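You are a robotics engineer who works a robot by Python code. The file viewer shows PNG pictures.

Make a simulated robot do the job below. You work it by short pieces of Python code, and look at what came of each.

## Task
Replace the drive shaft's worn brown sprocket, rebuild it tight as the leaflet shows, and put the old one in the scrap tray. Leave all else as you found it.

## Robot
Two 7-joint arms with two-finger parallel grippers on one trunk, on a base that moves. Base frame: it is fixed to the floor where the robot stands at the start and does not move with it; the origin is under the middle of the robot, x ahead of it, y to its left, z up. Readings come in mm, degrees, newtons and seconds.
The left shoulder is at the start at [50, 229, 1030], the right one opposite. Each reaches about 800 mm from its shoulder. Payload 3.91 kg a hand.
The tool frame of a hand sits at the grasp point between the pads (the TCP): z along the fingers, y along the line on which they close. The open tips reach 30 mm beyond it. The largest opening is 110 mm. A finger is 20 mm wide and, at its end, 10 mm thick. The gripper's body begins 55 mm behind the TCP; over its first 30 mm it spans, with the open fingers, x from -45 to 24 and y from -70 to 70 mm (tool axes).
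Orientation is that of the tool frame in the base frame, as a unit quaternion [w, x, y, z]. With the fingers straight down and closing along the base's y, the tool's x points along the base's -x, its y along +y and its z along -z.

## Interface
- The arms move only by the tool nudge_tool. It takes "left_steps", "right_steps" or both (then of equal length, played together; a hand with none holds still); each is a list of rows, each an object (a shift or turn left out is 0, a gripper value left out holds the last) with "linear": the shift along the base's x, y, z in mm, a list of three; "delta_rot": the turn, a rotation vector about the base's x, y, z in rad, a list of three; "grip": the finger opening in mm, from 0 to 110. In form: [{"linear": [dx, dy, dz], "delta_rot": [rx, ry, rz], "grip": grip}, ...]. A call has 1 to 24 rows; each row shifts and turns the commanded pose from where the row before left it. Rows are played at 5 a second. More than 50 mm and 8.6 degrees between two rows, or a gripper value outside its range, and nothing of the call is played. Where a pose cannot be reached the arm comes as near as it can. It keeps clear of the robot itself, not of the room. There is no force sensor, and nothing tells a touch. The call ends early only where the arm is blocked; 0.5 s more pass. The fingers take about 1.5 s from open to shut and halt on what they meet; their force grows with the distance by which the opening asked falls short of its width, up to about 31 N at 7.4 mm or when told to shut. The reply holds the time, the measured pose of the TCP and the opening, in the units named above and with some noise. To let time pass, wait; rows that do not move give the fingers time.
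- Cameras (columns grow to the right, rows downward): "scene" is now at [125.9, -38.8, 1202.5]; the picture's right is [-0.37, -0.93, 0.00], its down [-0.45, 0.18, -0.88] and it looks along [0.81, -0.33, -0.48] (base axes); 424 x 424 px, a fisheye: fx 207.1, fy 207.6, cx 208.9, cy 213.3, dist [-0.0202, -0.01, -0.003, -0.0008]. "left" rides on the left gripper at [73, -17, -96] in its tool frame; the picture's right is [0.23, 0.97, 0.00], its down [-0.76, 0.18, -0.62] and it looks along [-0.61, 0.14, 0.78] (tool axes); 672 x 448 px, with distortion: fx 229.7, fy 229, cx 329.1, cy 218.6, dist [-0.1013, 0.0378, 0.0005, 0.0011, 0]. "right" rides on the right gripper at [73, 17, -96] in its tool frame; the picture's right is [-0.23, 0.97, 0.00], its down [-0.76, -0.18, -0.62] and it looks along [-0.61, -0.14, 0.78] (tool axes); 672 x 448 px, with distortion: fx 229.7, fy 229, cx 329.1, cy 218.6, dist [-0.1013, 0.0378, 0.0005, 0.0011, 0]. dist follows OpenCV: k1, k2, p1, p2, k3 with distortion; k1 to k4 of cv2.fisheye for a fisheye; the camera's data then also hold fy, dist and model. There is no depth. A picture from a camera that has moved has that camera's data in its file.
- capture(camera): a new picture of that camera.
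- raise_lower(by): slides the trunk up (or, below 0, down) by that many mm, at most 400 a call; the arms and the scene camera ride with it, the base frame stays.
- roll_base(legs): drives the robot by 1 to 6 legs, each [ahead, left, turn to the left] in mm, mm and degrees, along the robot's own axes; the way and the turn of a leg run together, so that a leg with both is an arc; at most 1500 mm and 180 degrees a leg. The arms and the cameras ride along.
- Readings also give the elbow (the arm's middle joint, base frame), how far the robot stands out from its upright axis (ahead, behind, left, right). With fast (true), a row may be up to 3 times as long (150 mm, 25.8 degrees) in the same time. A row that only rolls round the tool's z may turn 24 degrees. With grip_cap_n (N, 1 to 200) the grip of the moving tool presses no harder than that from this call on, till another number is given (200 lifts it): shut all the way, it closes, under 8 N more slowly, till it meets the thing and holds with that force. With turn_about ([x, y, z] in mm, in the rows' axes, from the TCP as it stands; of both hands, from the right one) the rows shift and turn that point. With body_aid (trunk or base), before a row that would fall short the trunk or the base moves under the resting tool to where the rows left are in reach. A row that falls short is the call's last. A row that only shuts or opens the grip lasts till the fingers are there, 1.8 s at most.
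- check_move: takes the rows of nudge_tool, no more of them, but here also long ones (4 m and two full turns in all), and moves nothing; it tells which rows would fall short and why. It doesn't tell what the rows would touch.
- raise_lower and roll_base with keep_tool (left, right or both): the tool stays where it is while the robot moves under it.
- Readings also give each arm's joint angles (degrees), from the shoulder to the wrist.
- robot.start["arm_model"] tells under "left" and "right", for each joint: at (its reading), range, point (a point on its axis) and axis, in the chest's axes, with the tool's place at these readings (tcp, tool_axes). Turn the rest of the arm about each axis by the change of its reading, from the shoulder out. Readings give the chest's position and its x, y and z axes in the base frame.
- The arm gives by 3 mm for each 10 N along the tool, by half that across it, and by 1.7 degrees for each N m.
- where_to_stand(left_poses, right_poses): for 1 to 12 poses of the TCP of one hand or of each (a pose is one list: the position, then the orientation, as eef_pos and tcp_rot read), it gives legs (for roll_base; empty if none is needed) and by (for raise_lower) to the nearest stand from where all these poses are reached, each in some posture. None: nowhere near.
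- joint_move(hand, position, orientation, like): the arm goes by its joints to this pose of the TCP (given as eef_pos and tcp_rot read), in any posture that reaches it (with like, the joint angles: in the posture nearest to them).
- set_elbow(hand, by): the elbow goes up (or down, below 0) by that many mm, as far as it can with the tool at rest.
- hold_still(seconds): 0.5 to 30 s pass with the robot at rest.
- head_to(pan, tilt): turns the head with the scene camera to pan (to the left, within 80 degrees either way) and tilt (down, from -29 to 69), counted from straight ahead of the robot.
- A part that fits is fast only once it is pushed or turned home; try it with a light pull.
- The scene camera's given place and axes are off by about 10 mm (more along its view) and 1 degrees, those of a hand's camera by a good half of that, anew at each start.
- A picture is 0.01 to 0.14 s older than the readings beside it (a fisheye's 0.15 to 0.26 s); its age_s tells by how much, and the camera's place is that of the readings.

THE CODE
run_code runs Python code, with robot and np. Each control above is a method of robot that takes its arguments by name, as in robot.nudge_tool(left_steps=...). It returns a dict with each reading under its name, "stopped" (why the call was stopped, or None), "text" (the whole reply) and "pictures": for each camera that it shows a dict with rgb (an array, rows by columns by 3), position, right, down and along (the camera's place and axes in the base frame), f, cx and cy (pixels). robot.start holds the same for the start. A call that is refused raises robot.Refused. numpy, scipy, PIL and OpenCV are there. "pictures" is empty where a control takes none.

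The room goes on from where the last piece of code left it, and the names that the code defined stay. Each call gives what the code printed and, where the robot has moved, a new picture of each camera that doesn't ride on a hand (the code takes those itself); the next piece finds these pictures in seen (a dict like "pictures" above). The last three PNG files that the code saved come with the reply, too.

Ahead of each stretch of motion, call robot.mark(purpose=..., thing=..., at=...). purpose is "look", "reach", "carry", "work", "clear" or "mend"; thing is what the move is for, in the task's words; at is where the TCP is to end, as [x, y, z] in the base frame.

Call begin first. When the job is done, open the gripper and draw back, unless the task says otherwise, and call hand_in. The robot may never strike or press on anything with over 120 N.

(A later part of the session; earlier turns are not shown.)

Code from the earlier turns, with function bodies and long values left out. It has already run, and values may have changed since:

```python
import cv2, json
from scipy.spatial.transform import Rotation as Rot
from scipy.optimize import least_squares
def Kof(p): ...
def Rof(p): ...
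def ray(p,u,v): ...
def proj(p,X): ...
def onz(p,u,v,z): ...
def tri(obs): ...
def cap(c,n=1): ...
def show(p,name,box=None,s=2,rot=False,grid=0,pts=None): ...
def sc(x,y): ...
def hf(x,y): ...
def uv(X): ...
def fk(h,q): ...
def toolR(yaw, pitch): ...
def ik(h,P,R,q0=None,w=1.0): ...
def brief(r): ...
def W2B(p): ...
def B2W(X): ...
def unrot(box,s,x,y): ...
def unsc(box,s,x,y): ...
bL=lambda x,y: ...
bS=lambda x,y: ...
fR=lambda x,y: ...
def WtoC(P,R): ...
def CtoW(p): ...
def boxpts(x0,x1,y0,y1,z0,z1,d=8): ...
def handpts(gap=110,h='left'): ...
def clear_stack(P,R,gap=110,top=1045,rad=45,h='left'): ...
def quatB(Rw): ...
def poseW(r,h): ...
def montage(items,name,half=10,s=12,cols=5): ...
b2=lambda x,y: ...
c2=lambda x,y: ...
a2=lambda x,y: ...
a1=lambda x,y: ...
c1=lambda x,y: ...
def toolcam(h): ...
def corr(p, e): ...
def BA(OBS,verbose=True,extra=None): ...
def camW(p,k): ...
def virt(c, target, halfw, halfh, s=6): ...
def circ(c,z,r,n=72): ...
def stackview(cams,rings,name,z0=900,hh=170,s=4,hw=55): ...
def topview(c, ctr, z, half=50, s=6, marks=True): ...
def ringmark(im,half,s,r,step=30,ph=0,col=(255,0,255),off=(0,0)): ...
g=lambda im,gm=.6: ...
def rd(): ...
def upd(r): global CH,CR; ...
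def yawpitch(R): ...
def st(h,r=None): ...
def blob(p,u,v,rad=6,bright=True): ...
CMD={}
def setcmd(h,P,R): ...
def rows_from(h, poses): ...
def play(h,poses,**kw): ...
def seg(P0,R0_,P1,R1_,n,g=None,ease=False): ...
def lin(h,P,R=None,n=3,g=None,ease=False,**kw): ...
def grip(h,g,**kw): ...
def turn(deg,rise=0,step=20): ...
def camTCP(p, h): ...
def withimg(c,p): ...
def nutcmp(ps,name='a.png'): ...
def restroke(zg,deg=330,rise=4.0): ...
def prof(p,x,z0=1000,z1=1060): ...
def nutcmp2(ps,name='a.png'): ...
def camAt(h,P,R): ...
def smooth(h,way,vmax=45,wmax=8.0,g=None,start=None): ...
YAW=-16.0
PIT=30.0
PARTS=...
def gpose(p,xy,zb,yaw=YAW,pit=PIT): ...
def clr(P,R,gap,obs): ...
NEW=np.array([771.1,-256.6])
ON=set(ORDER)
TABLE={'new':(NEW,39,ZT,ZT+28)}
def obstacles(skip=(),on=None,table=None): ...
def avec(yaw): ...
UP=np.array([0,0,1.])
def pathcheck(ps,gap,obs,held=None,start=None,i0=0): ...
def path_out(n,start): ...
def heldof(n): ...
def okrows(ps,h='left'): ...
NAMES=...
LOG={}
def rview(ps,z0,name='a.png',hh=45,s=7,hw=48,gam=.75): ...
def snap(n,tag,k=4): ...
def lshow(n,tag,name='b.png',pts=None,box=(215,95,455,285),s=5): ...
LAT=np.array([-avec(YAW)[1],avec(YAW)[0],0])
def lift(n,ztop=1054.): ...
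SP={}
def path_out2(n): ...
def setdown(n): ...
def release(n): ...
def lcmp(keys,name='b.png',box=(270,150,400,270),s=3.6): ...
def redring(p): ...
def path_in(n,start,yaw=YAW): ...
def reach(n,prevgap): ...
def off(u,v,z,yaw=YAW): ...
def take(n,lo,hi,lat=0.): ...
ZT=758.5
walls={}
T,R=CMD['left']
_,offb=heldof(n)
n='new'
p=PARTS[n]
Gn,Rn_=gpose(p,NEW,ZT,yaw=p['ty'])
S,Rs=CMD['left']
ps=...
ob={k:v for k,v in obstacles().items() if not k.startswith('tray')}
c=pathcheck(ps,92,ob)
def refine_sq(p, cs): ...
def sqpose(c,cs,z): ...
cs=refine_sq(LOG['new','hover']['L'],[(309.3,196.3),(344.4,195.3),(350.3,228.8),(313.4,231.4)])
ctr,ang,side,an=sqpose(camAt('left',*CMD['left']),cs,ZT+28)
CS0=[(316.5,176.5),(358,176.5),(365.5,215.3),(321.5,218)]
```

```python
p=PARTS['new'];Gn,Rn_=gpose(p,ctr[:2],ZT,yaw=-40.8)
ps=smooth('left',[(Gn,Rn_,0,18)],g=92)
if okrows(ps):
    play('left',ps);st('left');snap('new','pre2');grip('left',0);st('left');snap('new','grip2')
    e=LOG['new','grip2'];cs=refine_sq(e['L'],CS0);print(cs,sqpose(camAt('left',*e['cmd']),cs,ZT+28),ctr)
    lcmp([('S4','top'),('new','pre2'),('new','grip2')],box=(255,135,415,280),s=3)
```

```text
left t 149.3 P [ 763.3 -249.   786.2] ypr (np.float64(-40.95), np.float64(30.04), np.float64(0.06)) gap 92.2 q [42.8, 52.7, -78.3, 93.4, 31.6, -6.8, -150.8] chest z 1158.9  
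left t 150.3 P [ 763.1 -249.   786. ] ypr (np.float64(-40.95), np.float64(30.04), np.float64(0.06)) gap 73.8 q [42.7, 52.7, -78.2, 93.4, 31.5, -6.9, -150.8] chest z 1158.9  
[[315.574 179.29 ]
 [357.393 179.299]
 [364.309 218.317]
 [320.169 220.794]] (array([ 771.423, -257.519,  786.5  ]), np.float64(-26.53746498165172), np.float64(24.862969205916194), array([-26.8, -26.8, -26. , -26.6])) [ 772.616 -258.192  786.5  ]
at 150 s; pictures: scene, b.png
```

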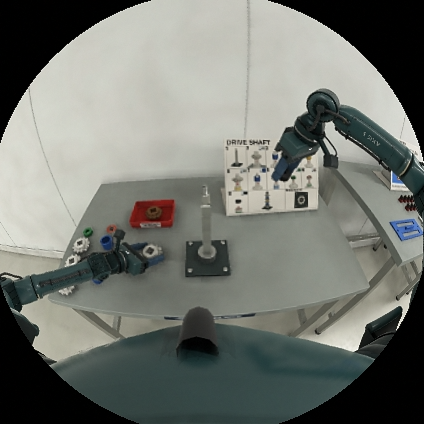

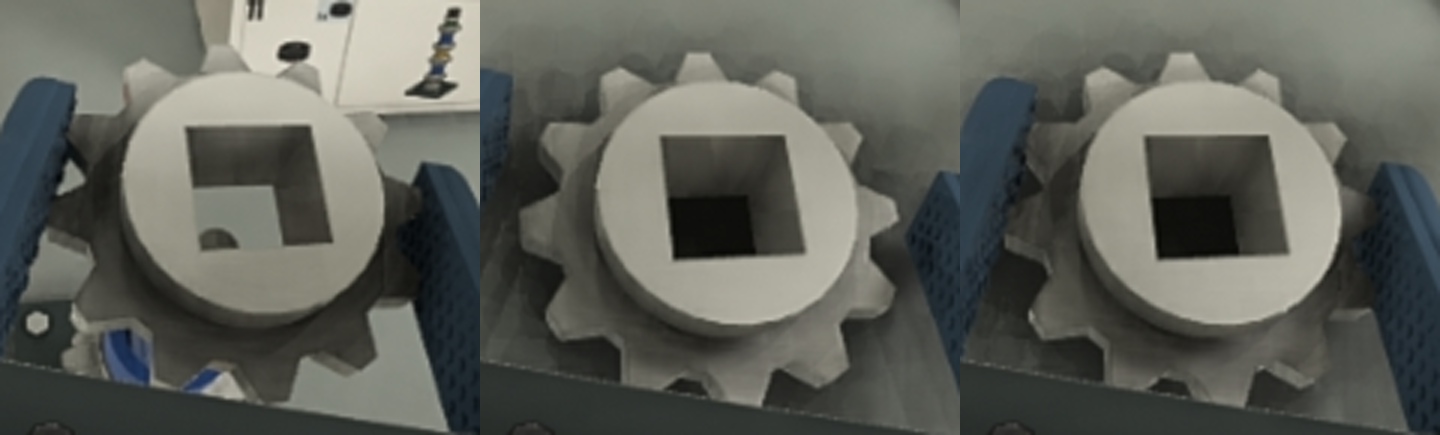

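```python
SHM=np.array([752.0,-444.6])
def carry_up(n,along=0.,lat=0.,dz=0.,zstop=1028.,yaw=YAW):
    p=PARTS[n];S,Rs=CMD['left'];xy=SHM+along*avec(YAW)[:2]+lat*LAT[:2]
    T,R=gpose(p,xy,1060.+dz,yaw=yaw);D,_=gpose(p,xy,zstop+dz,yaw=yaw)
    d=S-T;d[2]=0;dist_=np.linalg.norm(d);d/=dist_;d=d+np.array([.15,0,0]);Vv=T+min(105,.5*dist_)*d+2*UP
    way=[(S+58*UP,Rs,25,30)]
    if p['spot'][0]<700: way.append((np.array([735,-190,930.]),toolR((YAW+p['ty'])/2,PIT),70))
    way+=[(Vv,R,40),(T,R,12,32),(D,R,0,12)]
    ps=smooth('left',way);TABLE.pop(n,None)
    ob=obstacles();c=pathcheck(ps[:-5],2*p['r'],ob,heldof(n),i0=2);print(c,len(ps))
    assert c[0][0]>5 and okrows(ps)
    robot.mark(purpose='carry',thing=NAMES[n],at=W2B(gpose(p,xy,p['zb'])[0]).tolist())
    play('left',ps);st('left');L,R_=snap(n,'align');print(B2W(rd()['left_elbow']))
    rview([R_],1030,hw=60,hh=50,s=8);lshow(n,'align',box=(270,140,410,260),s=8,pts=[[*SHM,1042]])
carry_up('new',along=0.8,dz=1.5)
```

```text
((np.float64(24.9), 'stud'), 325, 433, 9) 14
left t 153.5 P [ 740.8 -438.5 1055.3] ypr (np.float64(-16.19), np.float64(29.87), np.float64(0.22)) gap 73.8 q [67.8, 20.8, -70.1, 118.0, 19.4, -87.5, -114.0] chest z 1161.4  
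[ 569.98  -106.052 1055.9  ]
at 153 s; pictures: scene, a.png, b.png
```

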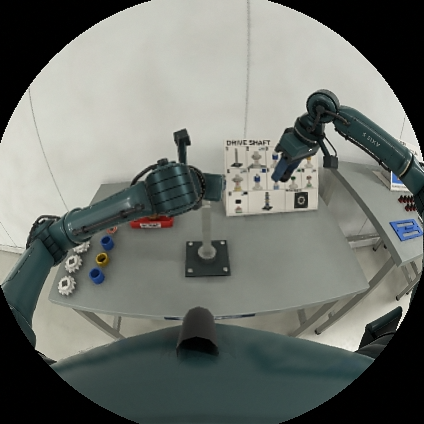

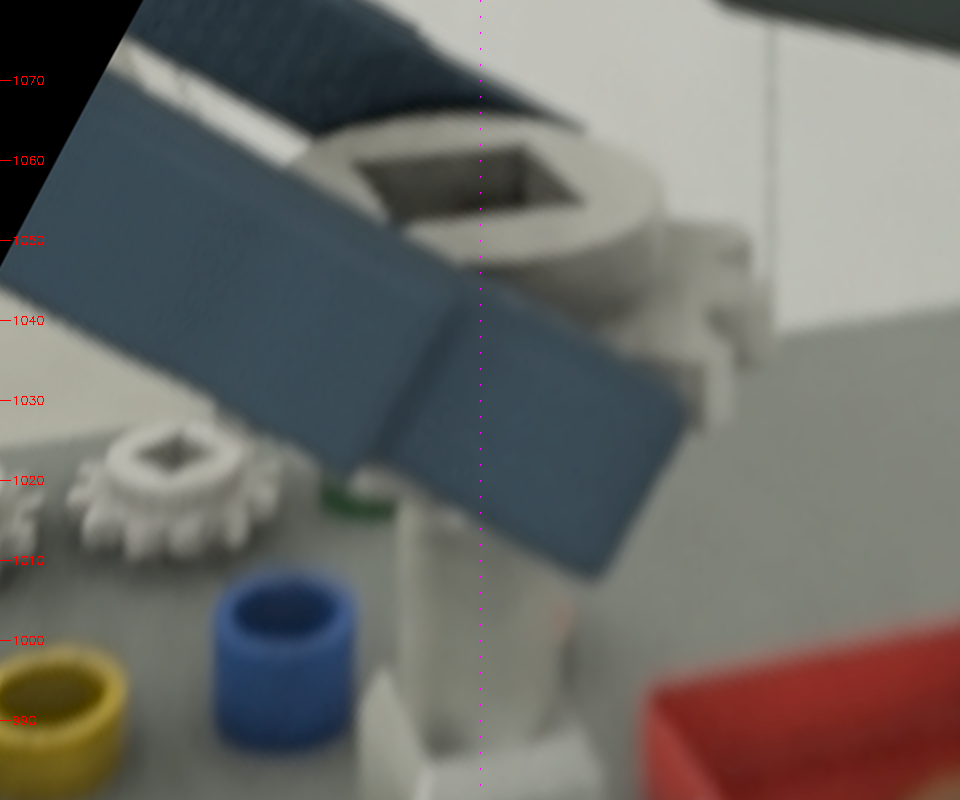

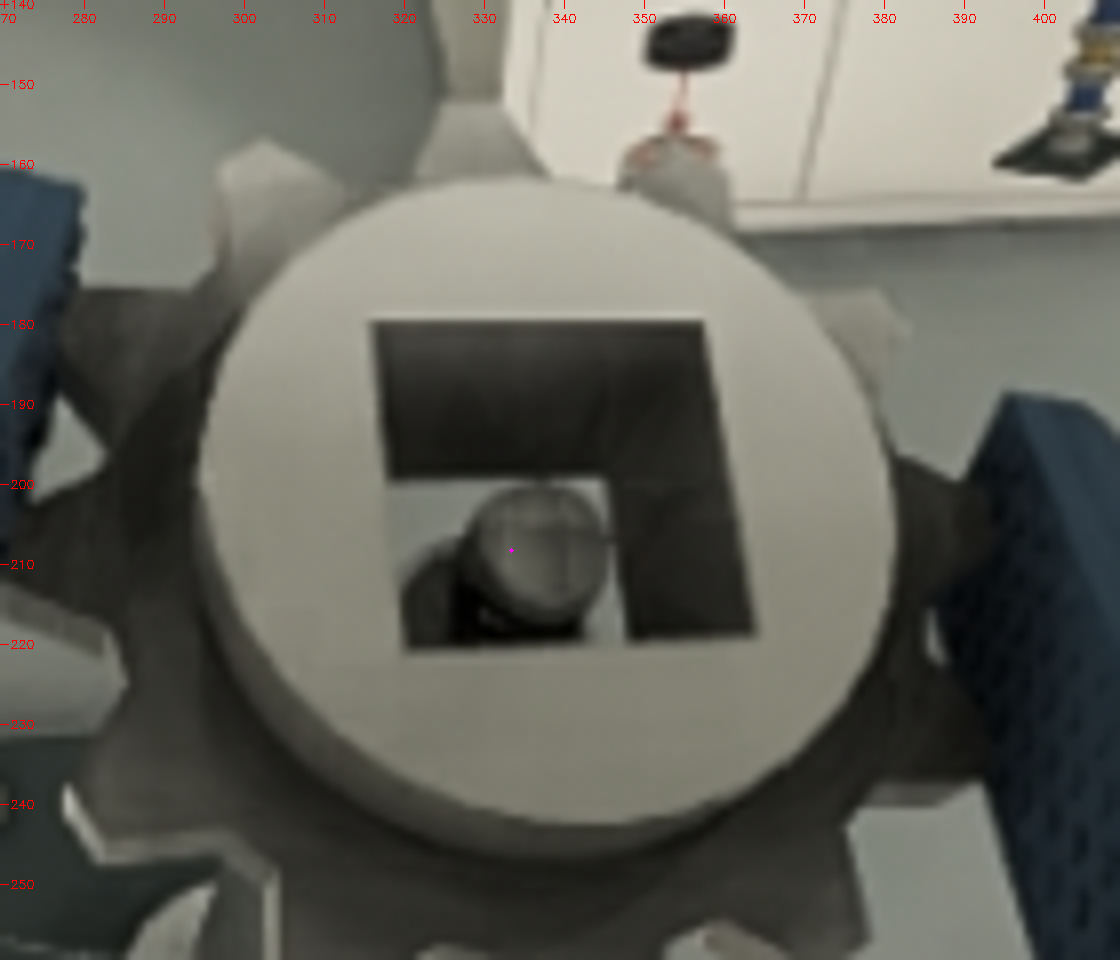

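```python
def sq_offset(n,stud,tag='align'):
    e=LOG[n,tag];c=camAt('left',*e['cmd']);cs=refine_sq(e['L'],CS0)
    z=e['cmd'][0][2]-23.66-PARTS[n]['hc']+28
    for _ in range(3):
        ctr,ang,side,an=sqpose(c,cs,z);z=c['position'][2]-(c['position'][2]-z)*25.3/side
    X=onz(c,*stud,1042);d=X-ctr
    print('part top z',round(z,1),'bore yaw',round(ang,1),an,'needed along',round(d@avec(YAW),2),'lat',round(d@LAT,2));return z
zt=sq_offset('new',(337.4,208.3))
```

```text
part top z 1054.0 bore yaw -1.0 [-2.  -2.  -0.6  0.8] needed along -0.9 lat -1.54
at 153 s; pictures: none, as the robot has not moved
```

```python
def enter(n,along,lat,drop,dyaw=0):
    P,R=CMD['left'];P1=P+along*avec(YAW)+lat*LAT;R1_=Rot.from_euler('z',dyaw,degrees=True).as_matrix()@R
    ps=[(P1-3*UP,R1_,None)]+smooth('left',[(P1-drop*UP,R1_,0,11)],start=(P1-3*UP,R1_))
    play('left',ps);st('left');print('cmd',CMD['left'][0].round(1));return snap(n,'enter')
L,R_=enter('new',1.0,-1.5,1029.5-981)
rview([R_],985,hw=60,hh=50,s=8);lcmp([('new','align'),('new','enter')],box=(270,140,410,260),s=5)
```

```text
left t 155.0 P [ 740.8 -440.9 1007.1] ypr (np.float64(-16.13), np.float64(29.88), np.float64(0.12)) gap 73.8 q [63.3, 21.6, -74.6, 116.4, 12.9, -83.0, -111.4] chest z 1161.4  
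cmd [ 741.8 -443.2 1008.2]
at 155 s; pictures: scene, a.png, b.png
```

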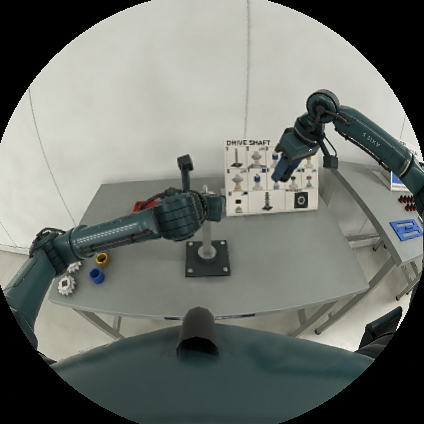

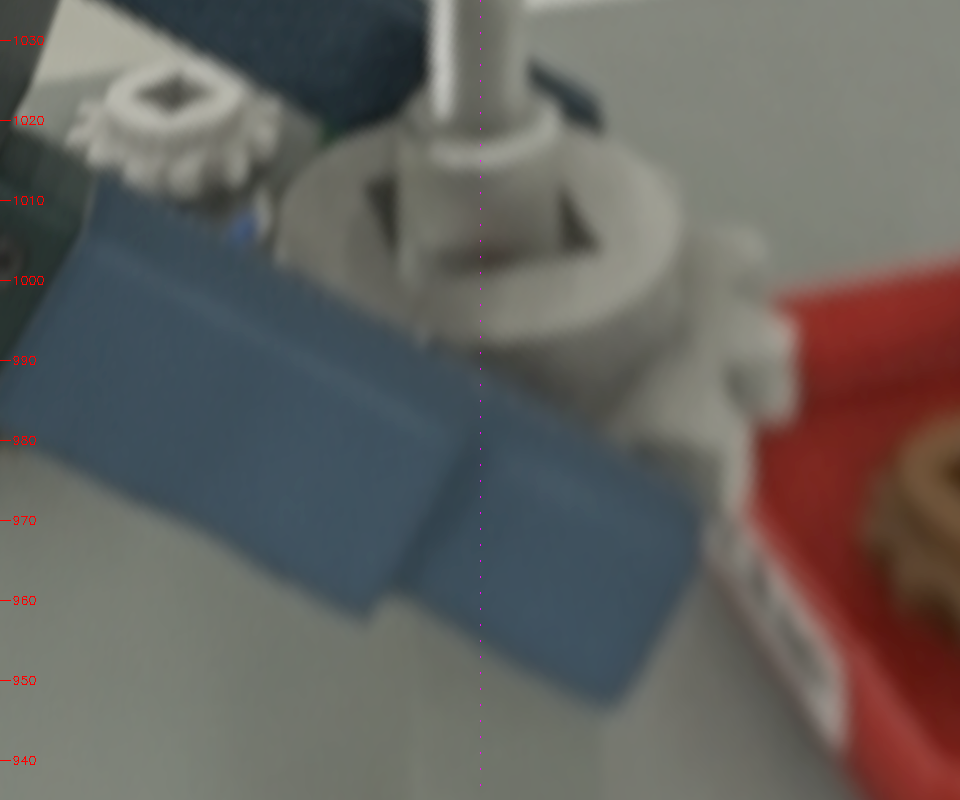

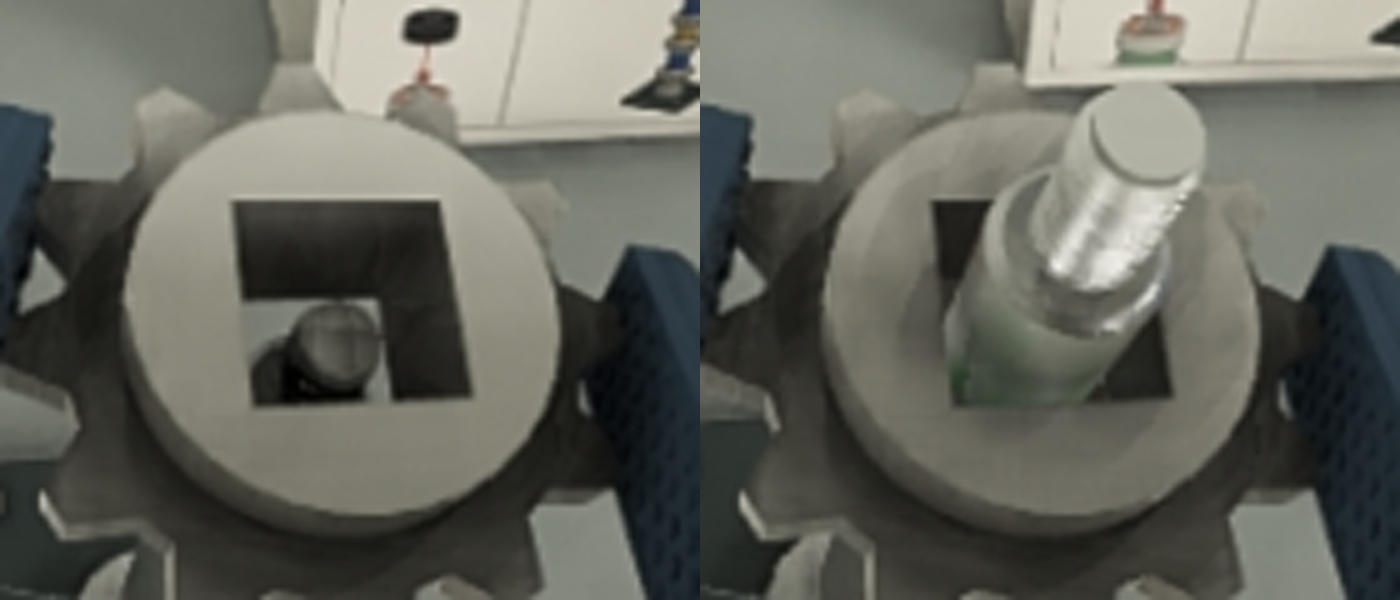

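```python
def seat(n,ztcp,dxy=(0,0)):
    P,R=CMD['left'];Pe=np.array([P[0]+dxy[0],P[1]+dxy[1],ztcp])
    if P[2]-ztcp>30: way=[(Pe+(P-Pe)*12/(P[2]-ztcp),R,0,26),(Pe,R,0,9)]
    else: way=[(Pe,R,0,10)]
    play('left',smooth('left',way));st('left');print('cmd',CMD['left'][0].round(1));return snap(n,'seat')
L,R_=seat('new',824.5,(-.6,.7))
rview([LOG['old','grip']['R'],R_],810,hw=60,hh=60,s=5);lcmp([('old','grip'),('new','enter'),('new','seat')],box=(255,135,415,280),s=3)
```

```text
left t 157.2 P [ 741.4 -439.8  825.3] ypr (np.float64(-16.23), np.float64(29.62), np.float64(0.05)) gap 73.8 q [47.2, 21.3, -86.3, 99.3, -10.7, -63.7, -99.2] chest z 1161.6  
cmd [ 741.2 -442.5  824.5]
at 157 s; pictures: scene, a.png, b.png
```

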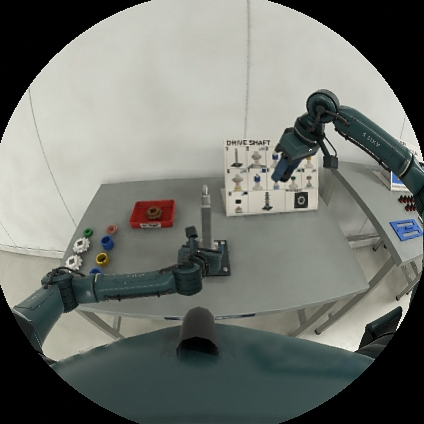

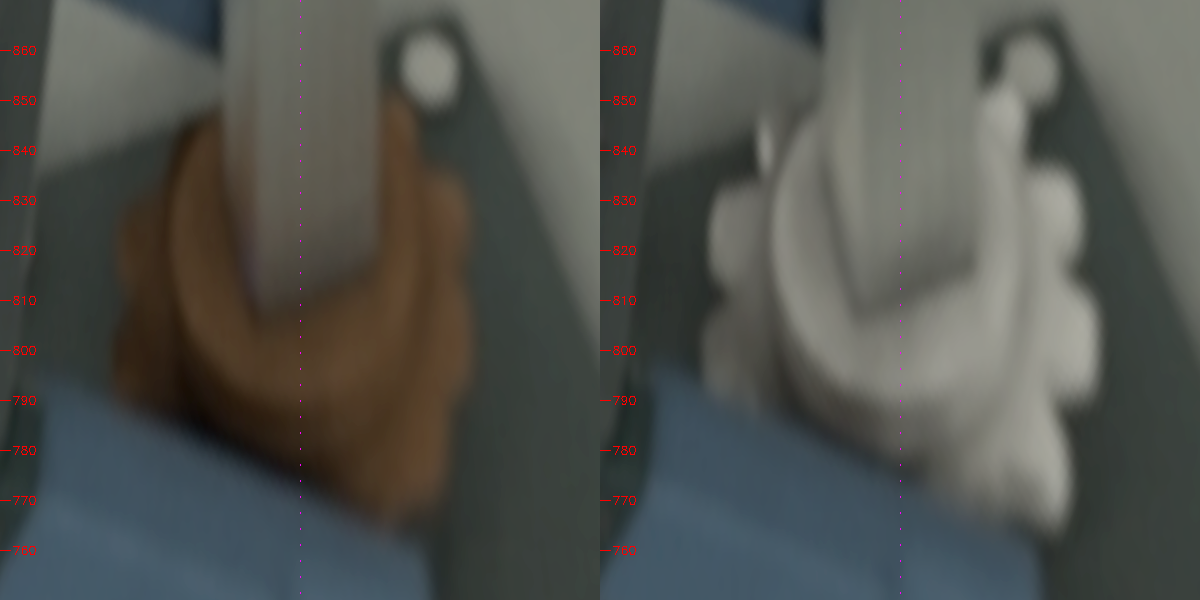

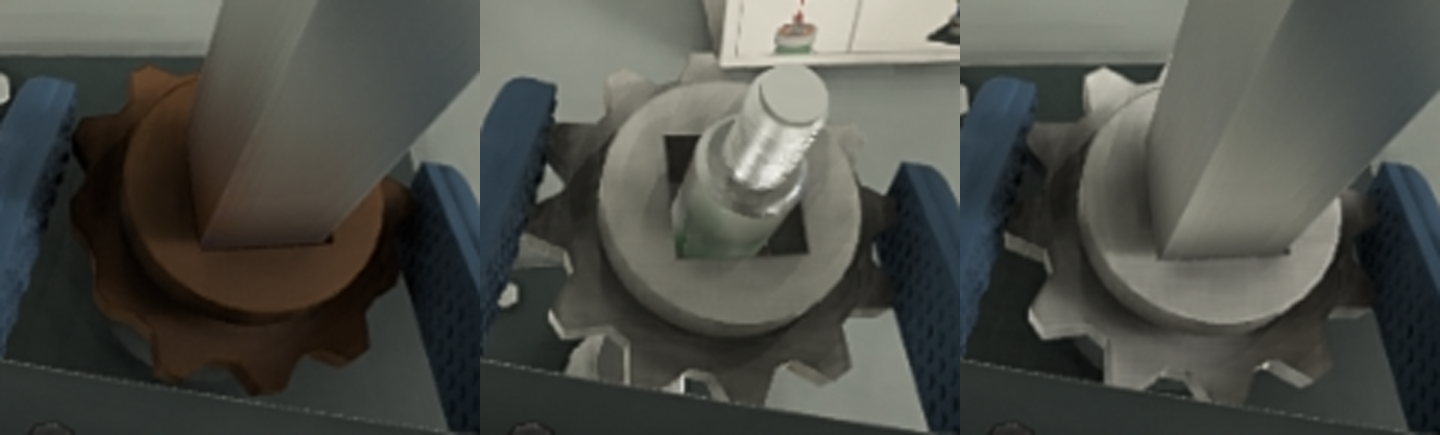

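```python
def letgo(n):
    p=PARTS[n];robot.mark(purpose='clear',thing=NAMES[n],at=W2B(CMD['left'][0]).tolist())
    grip('left',p['op']);ON.add(n);return snap(n,'placed')
def fetch(n,prev):
    p=PARTS[n];G,R=CMD['left'];S,Rs=SP[n];Q=G-78*avec(YAW)+22*UP
    M=Q+np.array([15,110,0.]);M[2]=min(Q[2],.35*(S[2]+48)+.65*Q[2]);M[2]=max(M[2],S[2]+62)
    if S[0]<700: M[2]=min(M[2],890)
    way=[(Q,R,28,30),(M,toolR(YAW+3,PIT),60),(S+56*UP,Rs,24),(S,Rs,0,22)]
    ps=smooth('left',way,g=lambda t:p['op'] if t>1.25 else None)
    c=pathcheck(ps,PARTS[prev]['op'],obstacles((prev,)),i0=1);c2=pathcheck(ps,PARTS[prev]['op'],{k:v for k,v in obstacles().items() if k==prev});print(c,c2)
    assert c[0][0]>2 and c2[0][0]>4 and okrows(ps)
    robot.mark(purpose='reach',thing=NAMES[n],at=W2B(S).tolist())
    play('left',ps);st('left');L,R_=snap(n,'pre2')
    rview([LOG[prev,'pre']['R'] if (prev,'pre') in LOG else LOG['old','pre']['R'],R_],PARTS[prev]['zb']+15,hw=55,hh=55,s=5.5,name='c.png')
    grip('left',0);st('left');snap(n,'grip2')
    lcmp([(n,'top'),(n,'pre2'),(n,'grip2')],box=(255,135,415,280),s=3)
letgo('new');fetch('blue1','new')
```

```text
((np.float64(10.0), 'blue1'), 307, 404, 14) ((np.float64(6.8), 'new'), 307, 404, 14)
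left t 161.2 P [658.9 -73.2 785.5] ypr (np.float64(-3.33), np.float64(29.78), np.float64(-0.02)) gap 65.8 q [28.9, 76.5, -82.4, 112.9, -39.3, -39.5, -62.4] chest z 1161.5  
left t 162.3 P [657.5 -71.9 784.4] ypr (np.float64(-3.23), np.float64(29.79), np.float64(0.04)) gap 42.9 q [28.8, 76.5, -82.3, 112.7, -39.4, -39.4, -62.2] chest z 1161.4
at 162 s; pictures: scene, c.png, b.png
```

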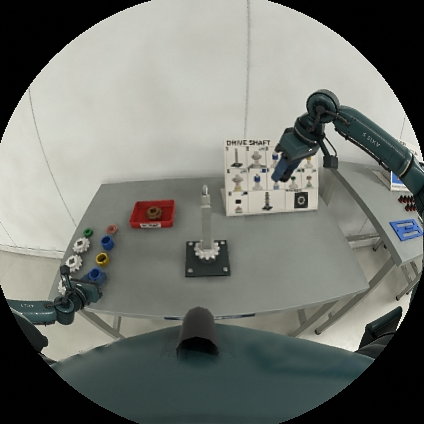

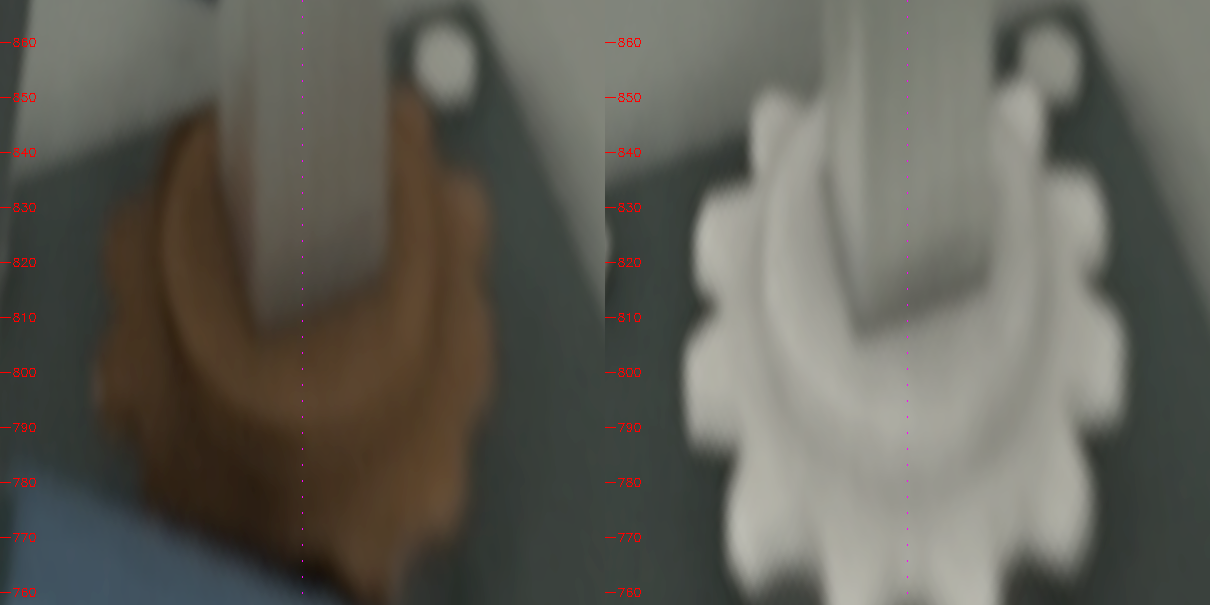

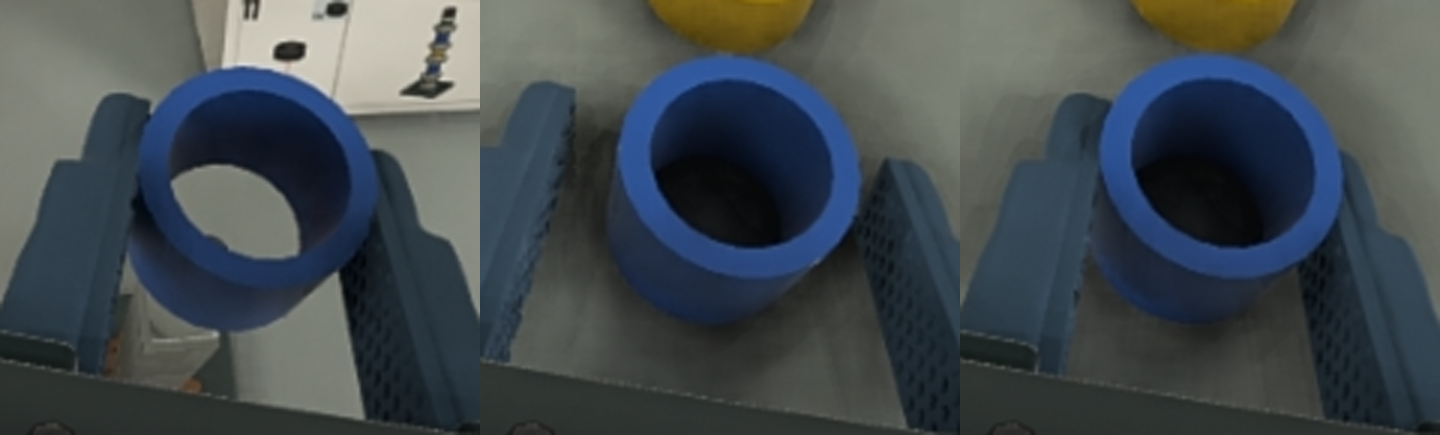

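```python
from scipy.ndimage import map_coordinates,gaussian_filter
def circfit(p,c,x0,radii,freez=True,win=2.5,freer=False):
    a=gaussian_filter(p['rgb'].astype(float),(.6,.6,0));x=np.r_[x0,radii].astype(float);th=np.linspace(0,2*np.pi,72,endpoint=False)
    for w in [win,win*.6,1.0,.8]:
        obs_=[]
        for j,r_ in enumerate(x[3:]):
            s=np.arange(-w,w+.01,.08)
            for t in th:
                X=np.c_[x[0]+(r_+s)*np.cos(t),x[1]+(r_+s)*np.sin(t),np.full(len(s),x[2])];m=proj(c,X)
                v=np.stack([map_coordinates(a[...,k],[m[:,1],m[:,0]],order=1) for k in range(3)],1)
                gd=np.linalg.norm(np.gradient(v,axis=0),axis=1);ww=np.clip(gd-.6*gd.max(),0,None)
                if gd.max()>.35: obs_.append((j,ray(c,*(ww@m/ww.sum()))))
        J=np.array([o[0] for o in obs_]);D=np.array([o[1] for o in obs_])
        def f(y):
            X=c['position']+D*((y[2]-c['position'][2])/D[:,2])[:,None]
            return np.r_[np.hypot(X[:,0]-y[0],X[:,1]-y[1])-y[3:][J],(y[2]-x0[2])*(0 if freez else 50),(y[3:]-radii)*(0 if freer else 50)]
        x=least_squares(f,x,loss='cauchy',f_scale=.2).x
    return x
def inhand(n,tag,radii,guess=(0,0),**kw):
    p=PARTS[n];P,R=gpose(p,(0,0),0.);c=camAt('left',P,R);g0=guess[0]*avec(YAW)+guess[1]*LAT+p['h']*UP
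    x=circfit(LOG[n,tag]['L'],c,g0,np.array(radii,float),**kw);o=x[:3]-p['h']*UP
    print(n,tag,'along',round(o@avec(YAW),2),'lat',round(o@LAT,2),'dz',round(o[2],2),x[3:]);return o@avec(YAW),o@LAT,o[2]
inhand('blue2','top',[23,17.5],freez=False,freer=True);inhand('blue1','top',[23,17.5],(2,0),freez=False,freer=True);inhand('yellow','top',[23,17.5],freez=False,freer=True)
inhand('green','top',[21,10.5],freez=False,freer=True);inhand('bearing','top',[20.3,13.5],freez=False,freer=True,win=1.5)
a_,l_,z_=inhand('blue1','grip2',[23,17.5],(4,0))
```

```text
blue2 top along -0.54 lat -0.73 dz 0.0 [23.111 17.606]
blue1 top along 2.2 lat -0.45 dz 0.0 [22.773 17.331]
yellow top along 1.14 lat -0.44 dz 0.0 [22.929 17.554]
green top along -0.34 lat -0.46 dz 0.0 [20.915 10.409]
bearing top along -2.13 lat -0.05 dz 0.0 [20.063 13.26 ]
blue1 grip2 along 3.98 lat -0.62 dz 1.29 [23.001 17.499]
at 162 s; pictures: none, as the robot has not moved
```

```python
carry_up('blue1',along=-3.7,lat=0,dz=-1.0,zstop=1022)
```

```text
((np.float64(22.6), 'part-stud'), 283, 353, 13) 18
left t 166.3 P [ 736.8 -437.8 1049.3] ypr (np.float64(-16.02), np.float64(29.89), np.float64(-0.08)) gap 42.8 q [76.5, 23.0, -79.5, 118.7, 23.2, -84.8, -105.2] chest z 1157.9  
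[ 576.738  -97.975 1093.3  ]
at 166 s; pictures: scene, a.png, b.png
```

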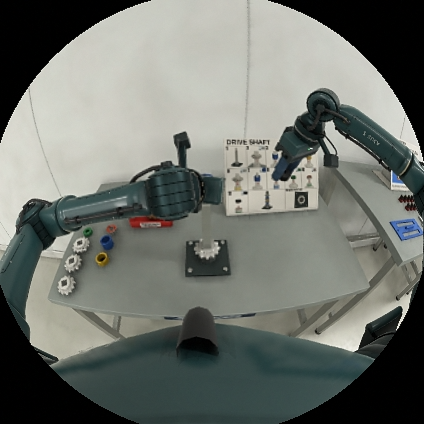

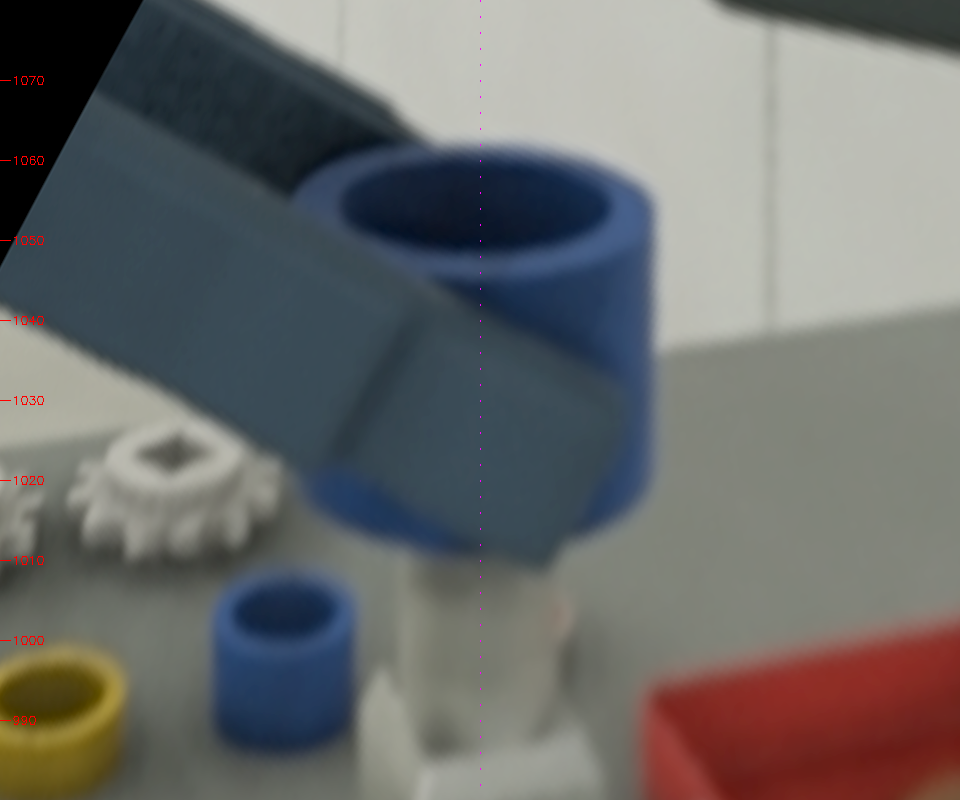

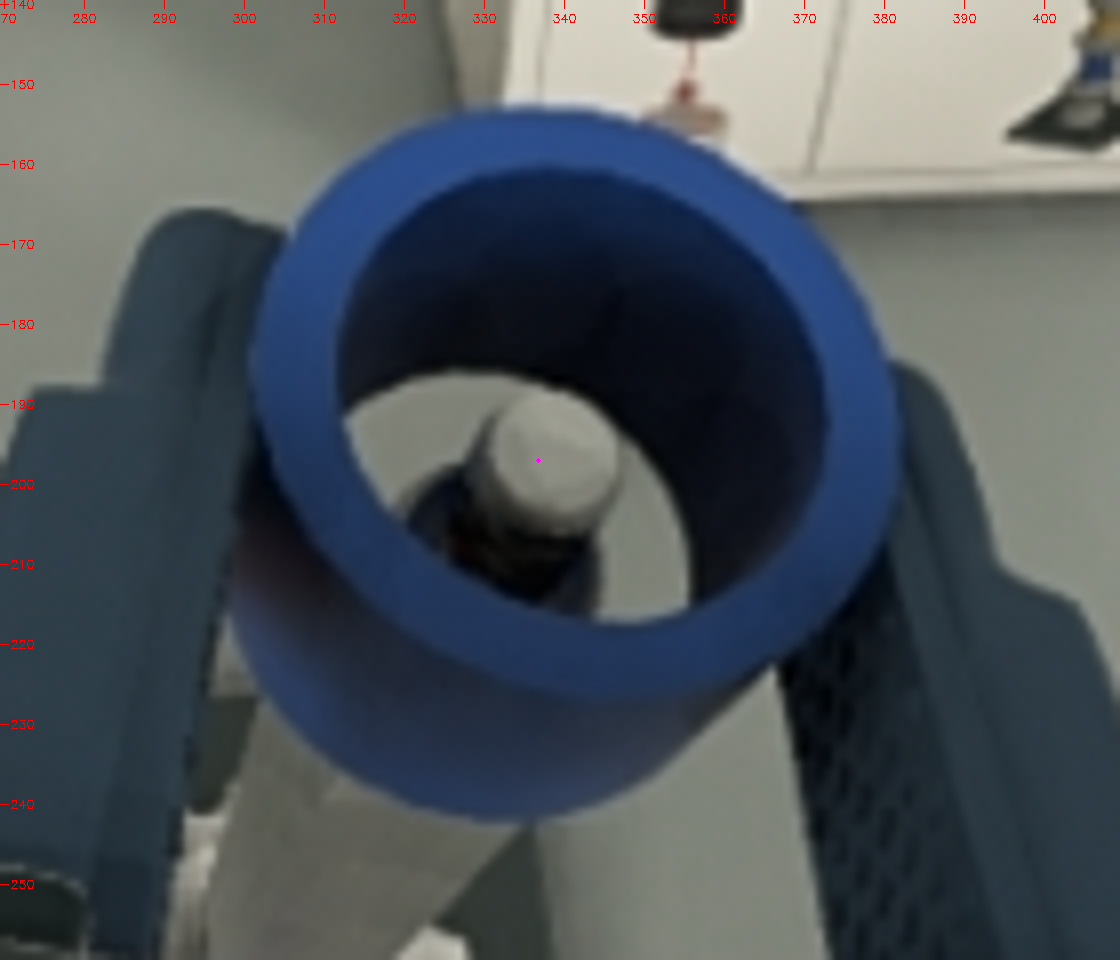

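```python
def rd_offset(n,stud,radii,guess,**kw):
    a_,l_,z_=inhand(n,'align',radii,guess,**kw);e=LOG[n,'align'];P,R=e['cmd'];p=PARTS[n]
    P0,_=gpose(p,(0,0),0.);ctr=P-P0+a_*avec(YAW)+l_*LAT+z_*UP
    X=onz(camAt('left',P,R),*stud,1042);d=X-ctr;print('bottom z',round(ctr[2],1),'needed along',round(d@avec(YAW),2),'lat',round(d@LAT,2));return d@avec(YAW),d@LAT,z_
def slide(n,along,lat,zin,press=0.7,zlead=982.):
    p=PARTS[n];P,R=CMD['left'];P1=P+along*avec(YAW)+lat*LAT
    zt=lambda zb:zb-zin+p['hc']+23.66
    Pe=np.r_[P1[:2],zt(p['zb'])-press];way=[]
    if zlead>p['zb']+30: way=[(np.r_[P1[:2],zt(zlead)],R,0,12),(Pe+12*UP,R,0,27)]
    way.append((Pe,R,0,9))
    ps=[(P1-2*UP,R,None)]+smooth('left',way,start=(P1-2*UP,R))
    play('left',ps);st('left');print('cmd',CMD['left'][0].round(1));L,R_=snap(n,'seat')
    rview([LOG[n,'grip']['R'],R_],p['zb']+15,hw=55,hh=55,s=5.5);lcmp([(n,'grip'),(n,'align'),(n,'seat')],box=(255,135,415,280),s=3)
a_,l_,z_=rd_offset('blue1',(338.8,196.1),[23,17.5],(4,0))
if abs(l_)<2: slide('blue1',0.5,l_,z_)
```

```text
blue1 align along 4.13 lat -0.61 dz 1.22 [23.  17.5]
bottom z 1022.2 needed along 0.52 lat -0.52
left t 169.0 P [ 737.4 -440.6  852.9] ypr (np.float64(-16.07), np.float64(29.88), np.float64(0.02)) gap 42.0 q [57.7, 22.3, -94.3, 104.4, -4.2, -68.5, -93.4] chest z 1158.0  
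cmd [ 737.3 -440.9  852.4]
at 169 s; pictures: scene, a.png, b.png
```

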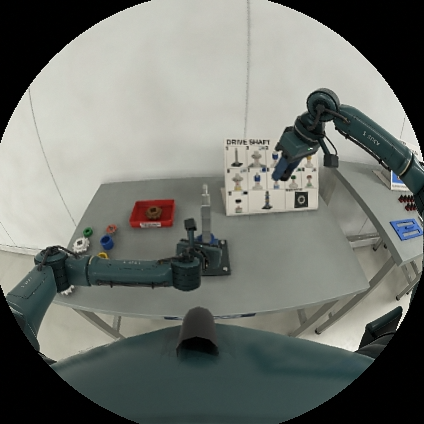

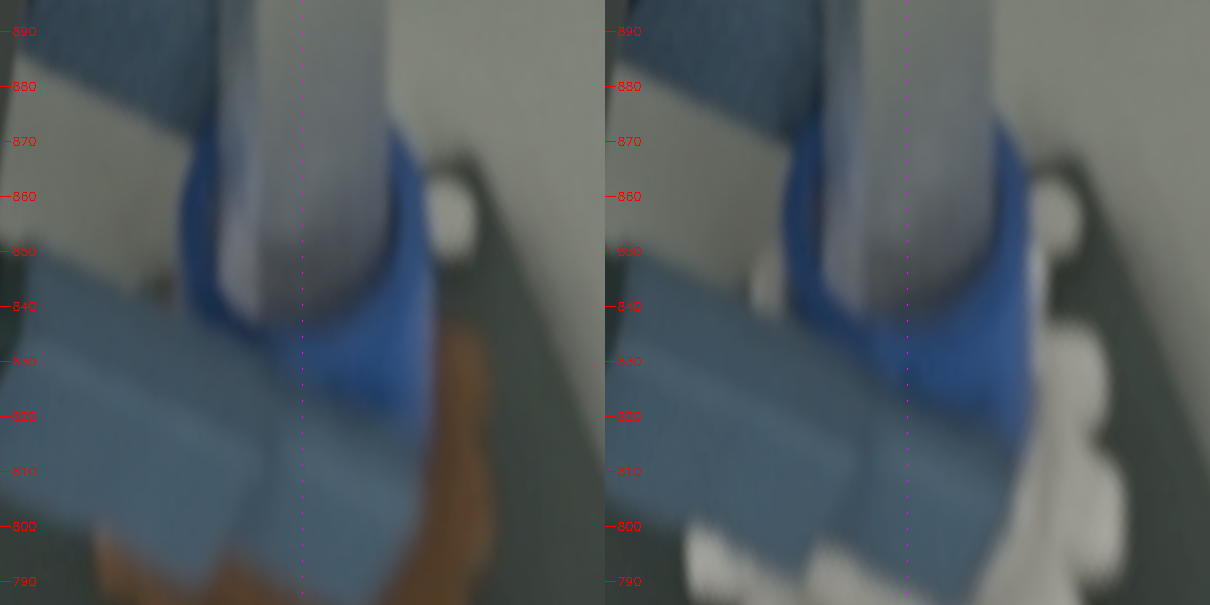

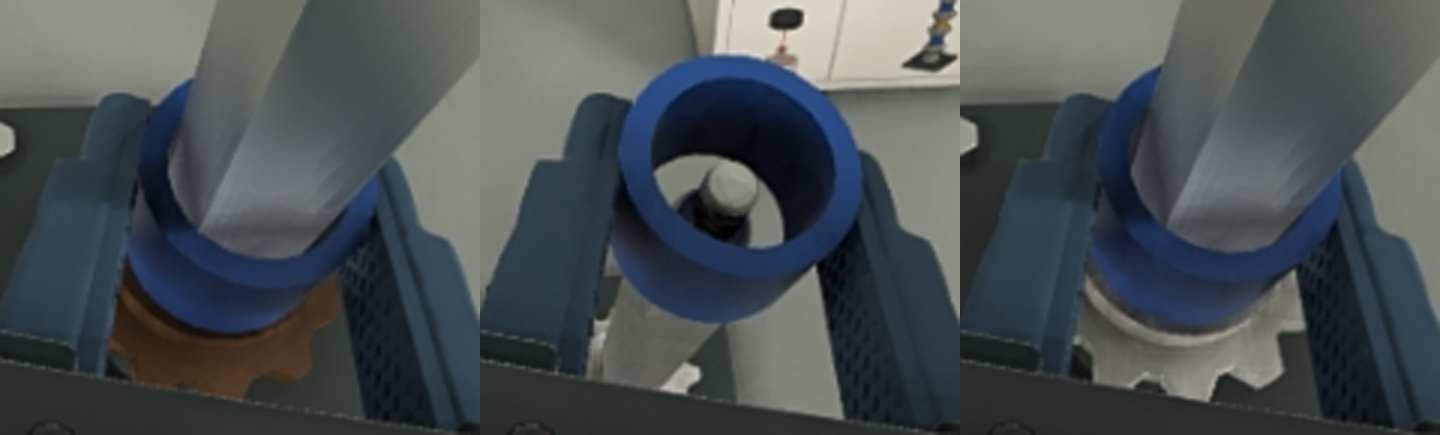

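```python
letgo('blue1');fetch('S2','blue1')
def sq_inhand(n,tag,guess=(0,0)):
    a_,l_,z_=inhand(n,tag,[25.3],guess);p=PARTS[n];P,R=gpose(p,(0,0),0.);c=camAt('left',P,R)
    ctr=a_*avec(YAW)+l_*LAT+(28+z_)*UP;an=np.radians(-1.5+np.array([45,-45,-135,135]))
    cs=refine_sq(LOG[n,tag]['L'],proj(c,ctr+17.9*np.c_[np.cos(an),np.sin(an),np.zeros(4)]));q=sqpose(c,cs,28+z_)
    print('  bore along',round(q[0]@avec(YAW),2),'lat',round(q[0]@LAT,2),'yaw',round(q[1],2),'side',round(q[2],2),q[3]);return a_,l_,z_,q[1]
sq_inhand('S2','top');sq_inhand('new','grip2');sq_inhand('S2','grip2')
```

```text
((np.float64(9.0), 'S2'), 291, 389, 17) ((np.float64(8.3), 'blue1'), 291, 389, 17)
left t 173.7 P [615.3  44.5 785. ] ypr (np.float64(9.74), np.float64(29.88), np.float64(0.21)) gap 96.0 q [38.6, 87.0, -99.4, 108.6, -47.8, -42.6, -40.2] chest z 1158.9  
left t 174.8 P [615.3  44.6 784.8] ypr (np.float64(9.89), np.float64(29.88), np.float64(0.17)) gap 73.9 q [38.6, 87.0, -99.4, 108.6, -47.8, -42.6, -40.2] chest z 1158.9  
S2 top along 0.11 lat -0.86 dz 1.21 [25.3]
  bore along 0.1 lat -0.79 yaw -1.78 side 25.45 [-2.  -1.9 -1.  -2.3]
new grip2 along -0.73 lat -0.78 dz -1.94 [25.3]
  bore along -0.63 lat -0.72 yaw -1.94 side 25.39 [-1.8 -2.  -2.4 -1.6]
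S2 grip2 along -0.04 lat -0.87 dz -1.28 [25.3]
  bore along 0.07 lat -0.8 yaw -2.58 side 25.39 [-3.6 -2.5 -2.7 -1.6]
at 175 s; pictures: scene, c.png, b.png
```

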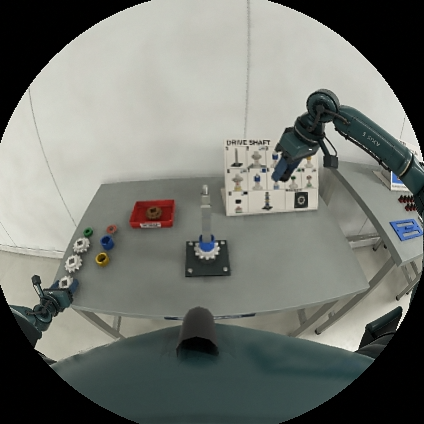

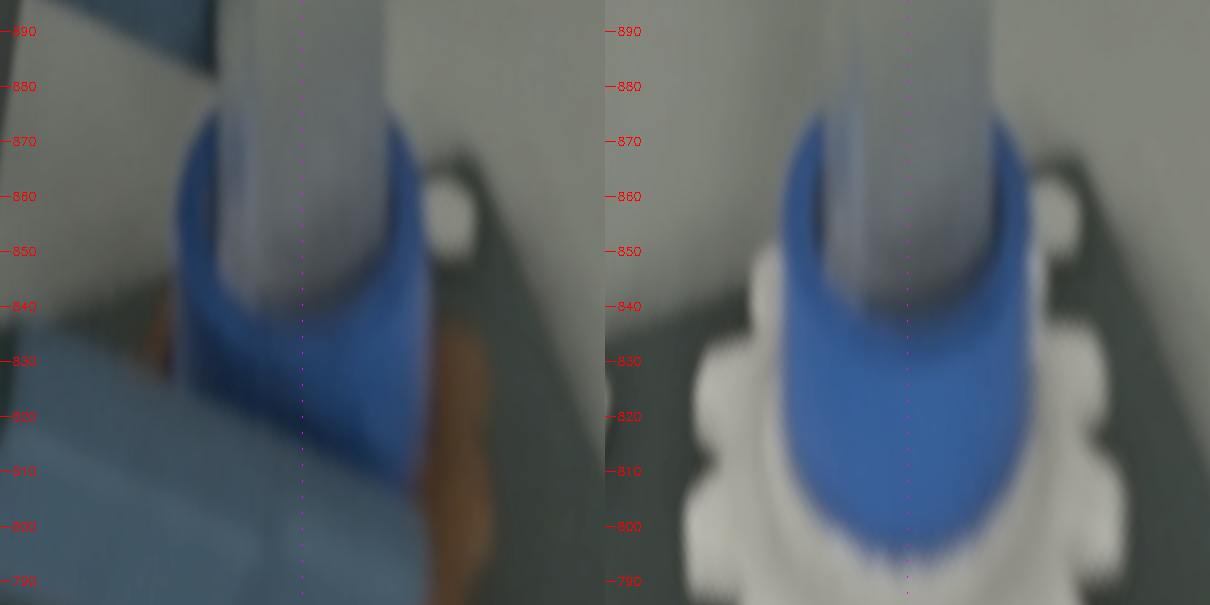

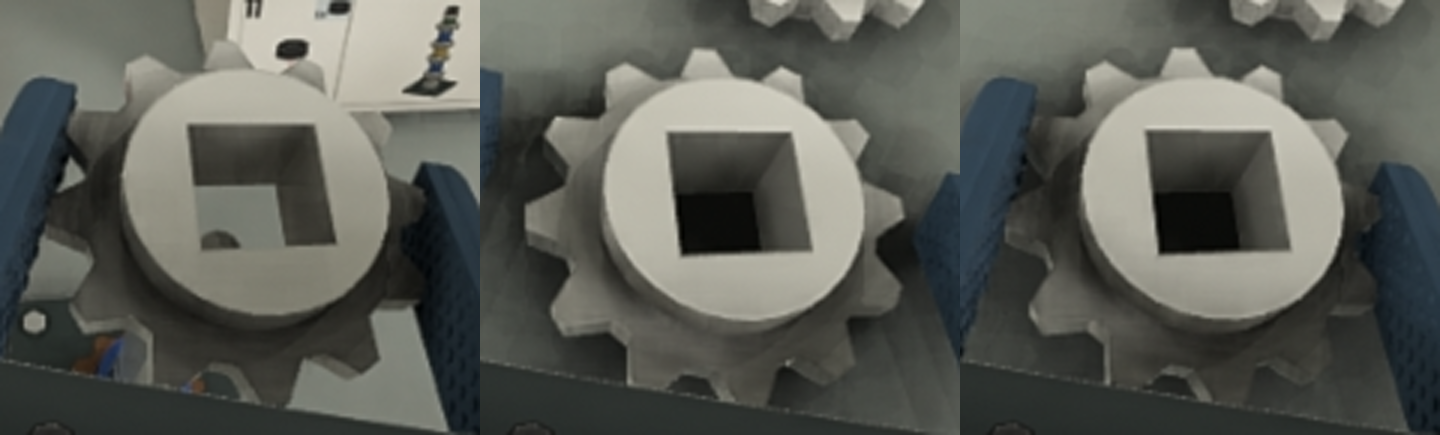

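```python
carry_up('S2',along=0.6,lat=-0.6,dz=1.3,zstop=1027,yaw=YAW+0.7)
```

```text
((np.float64(23.0), 'part-stud'), 283, 374, 15) 20
left t 179.3 P [ 739.2 -442.3 1057.3] ypr (np.float64(-15.2), np.float64(29.78), np.float64(0.12)) gap 73.9 q [82.9, 22.6, -84.5, 117.6, 26.4, -83.6, -100.0] chest z 1158.7  
[ 584.176 -100.159 1125.7  ]
at 179 s; pictures: scene, a.png, b.png
```

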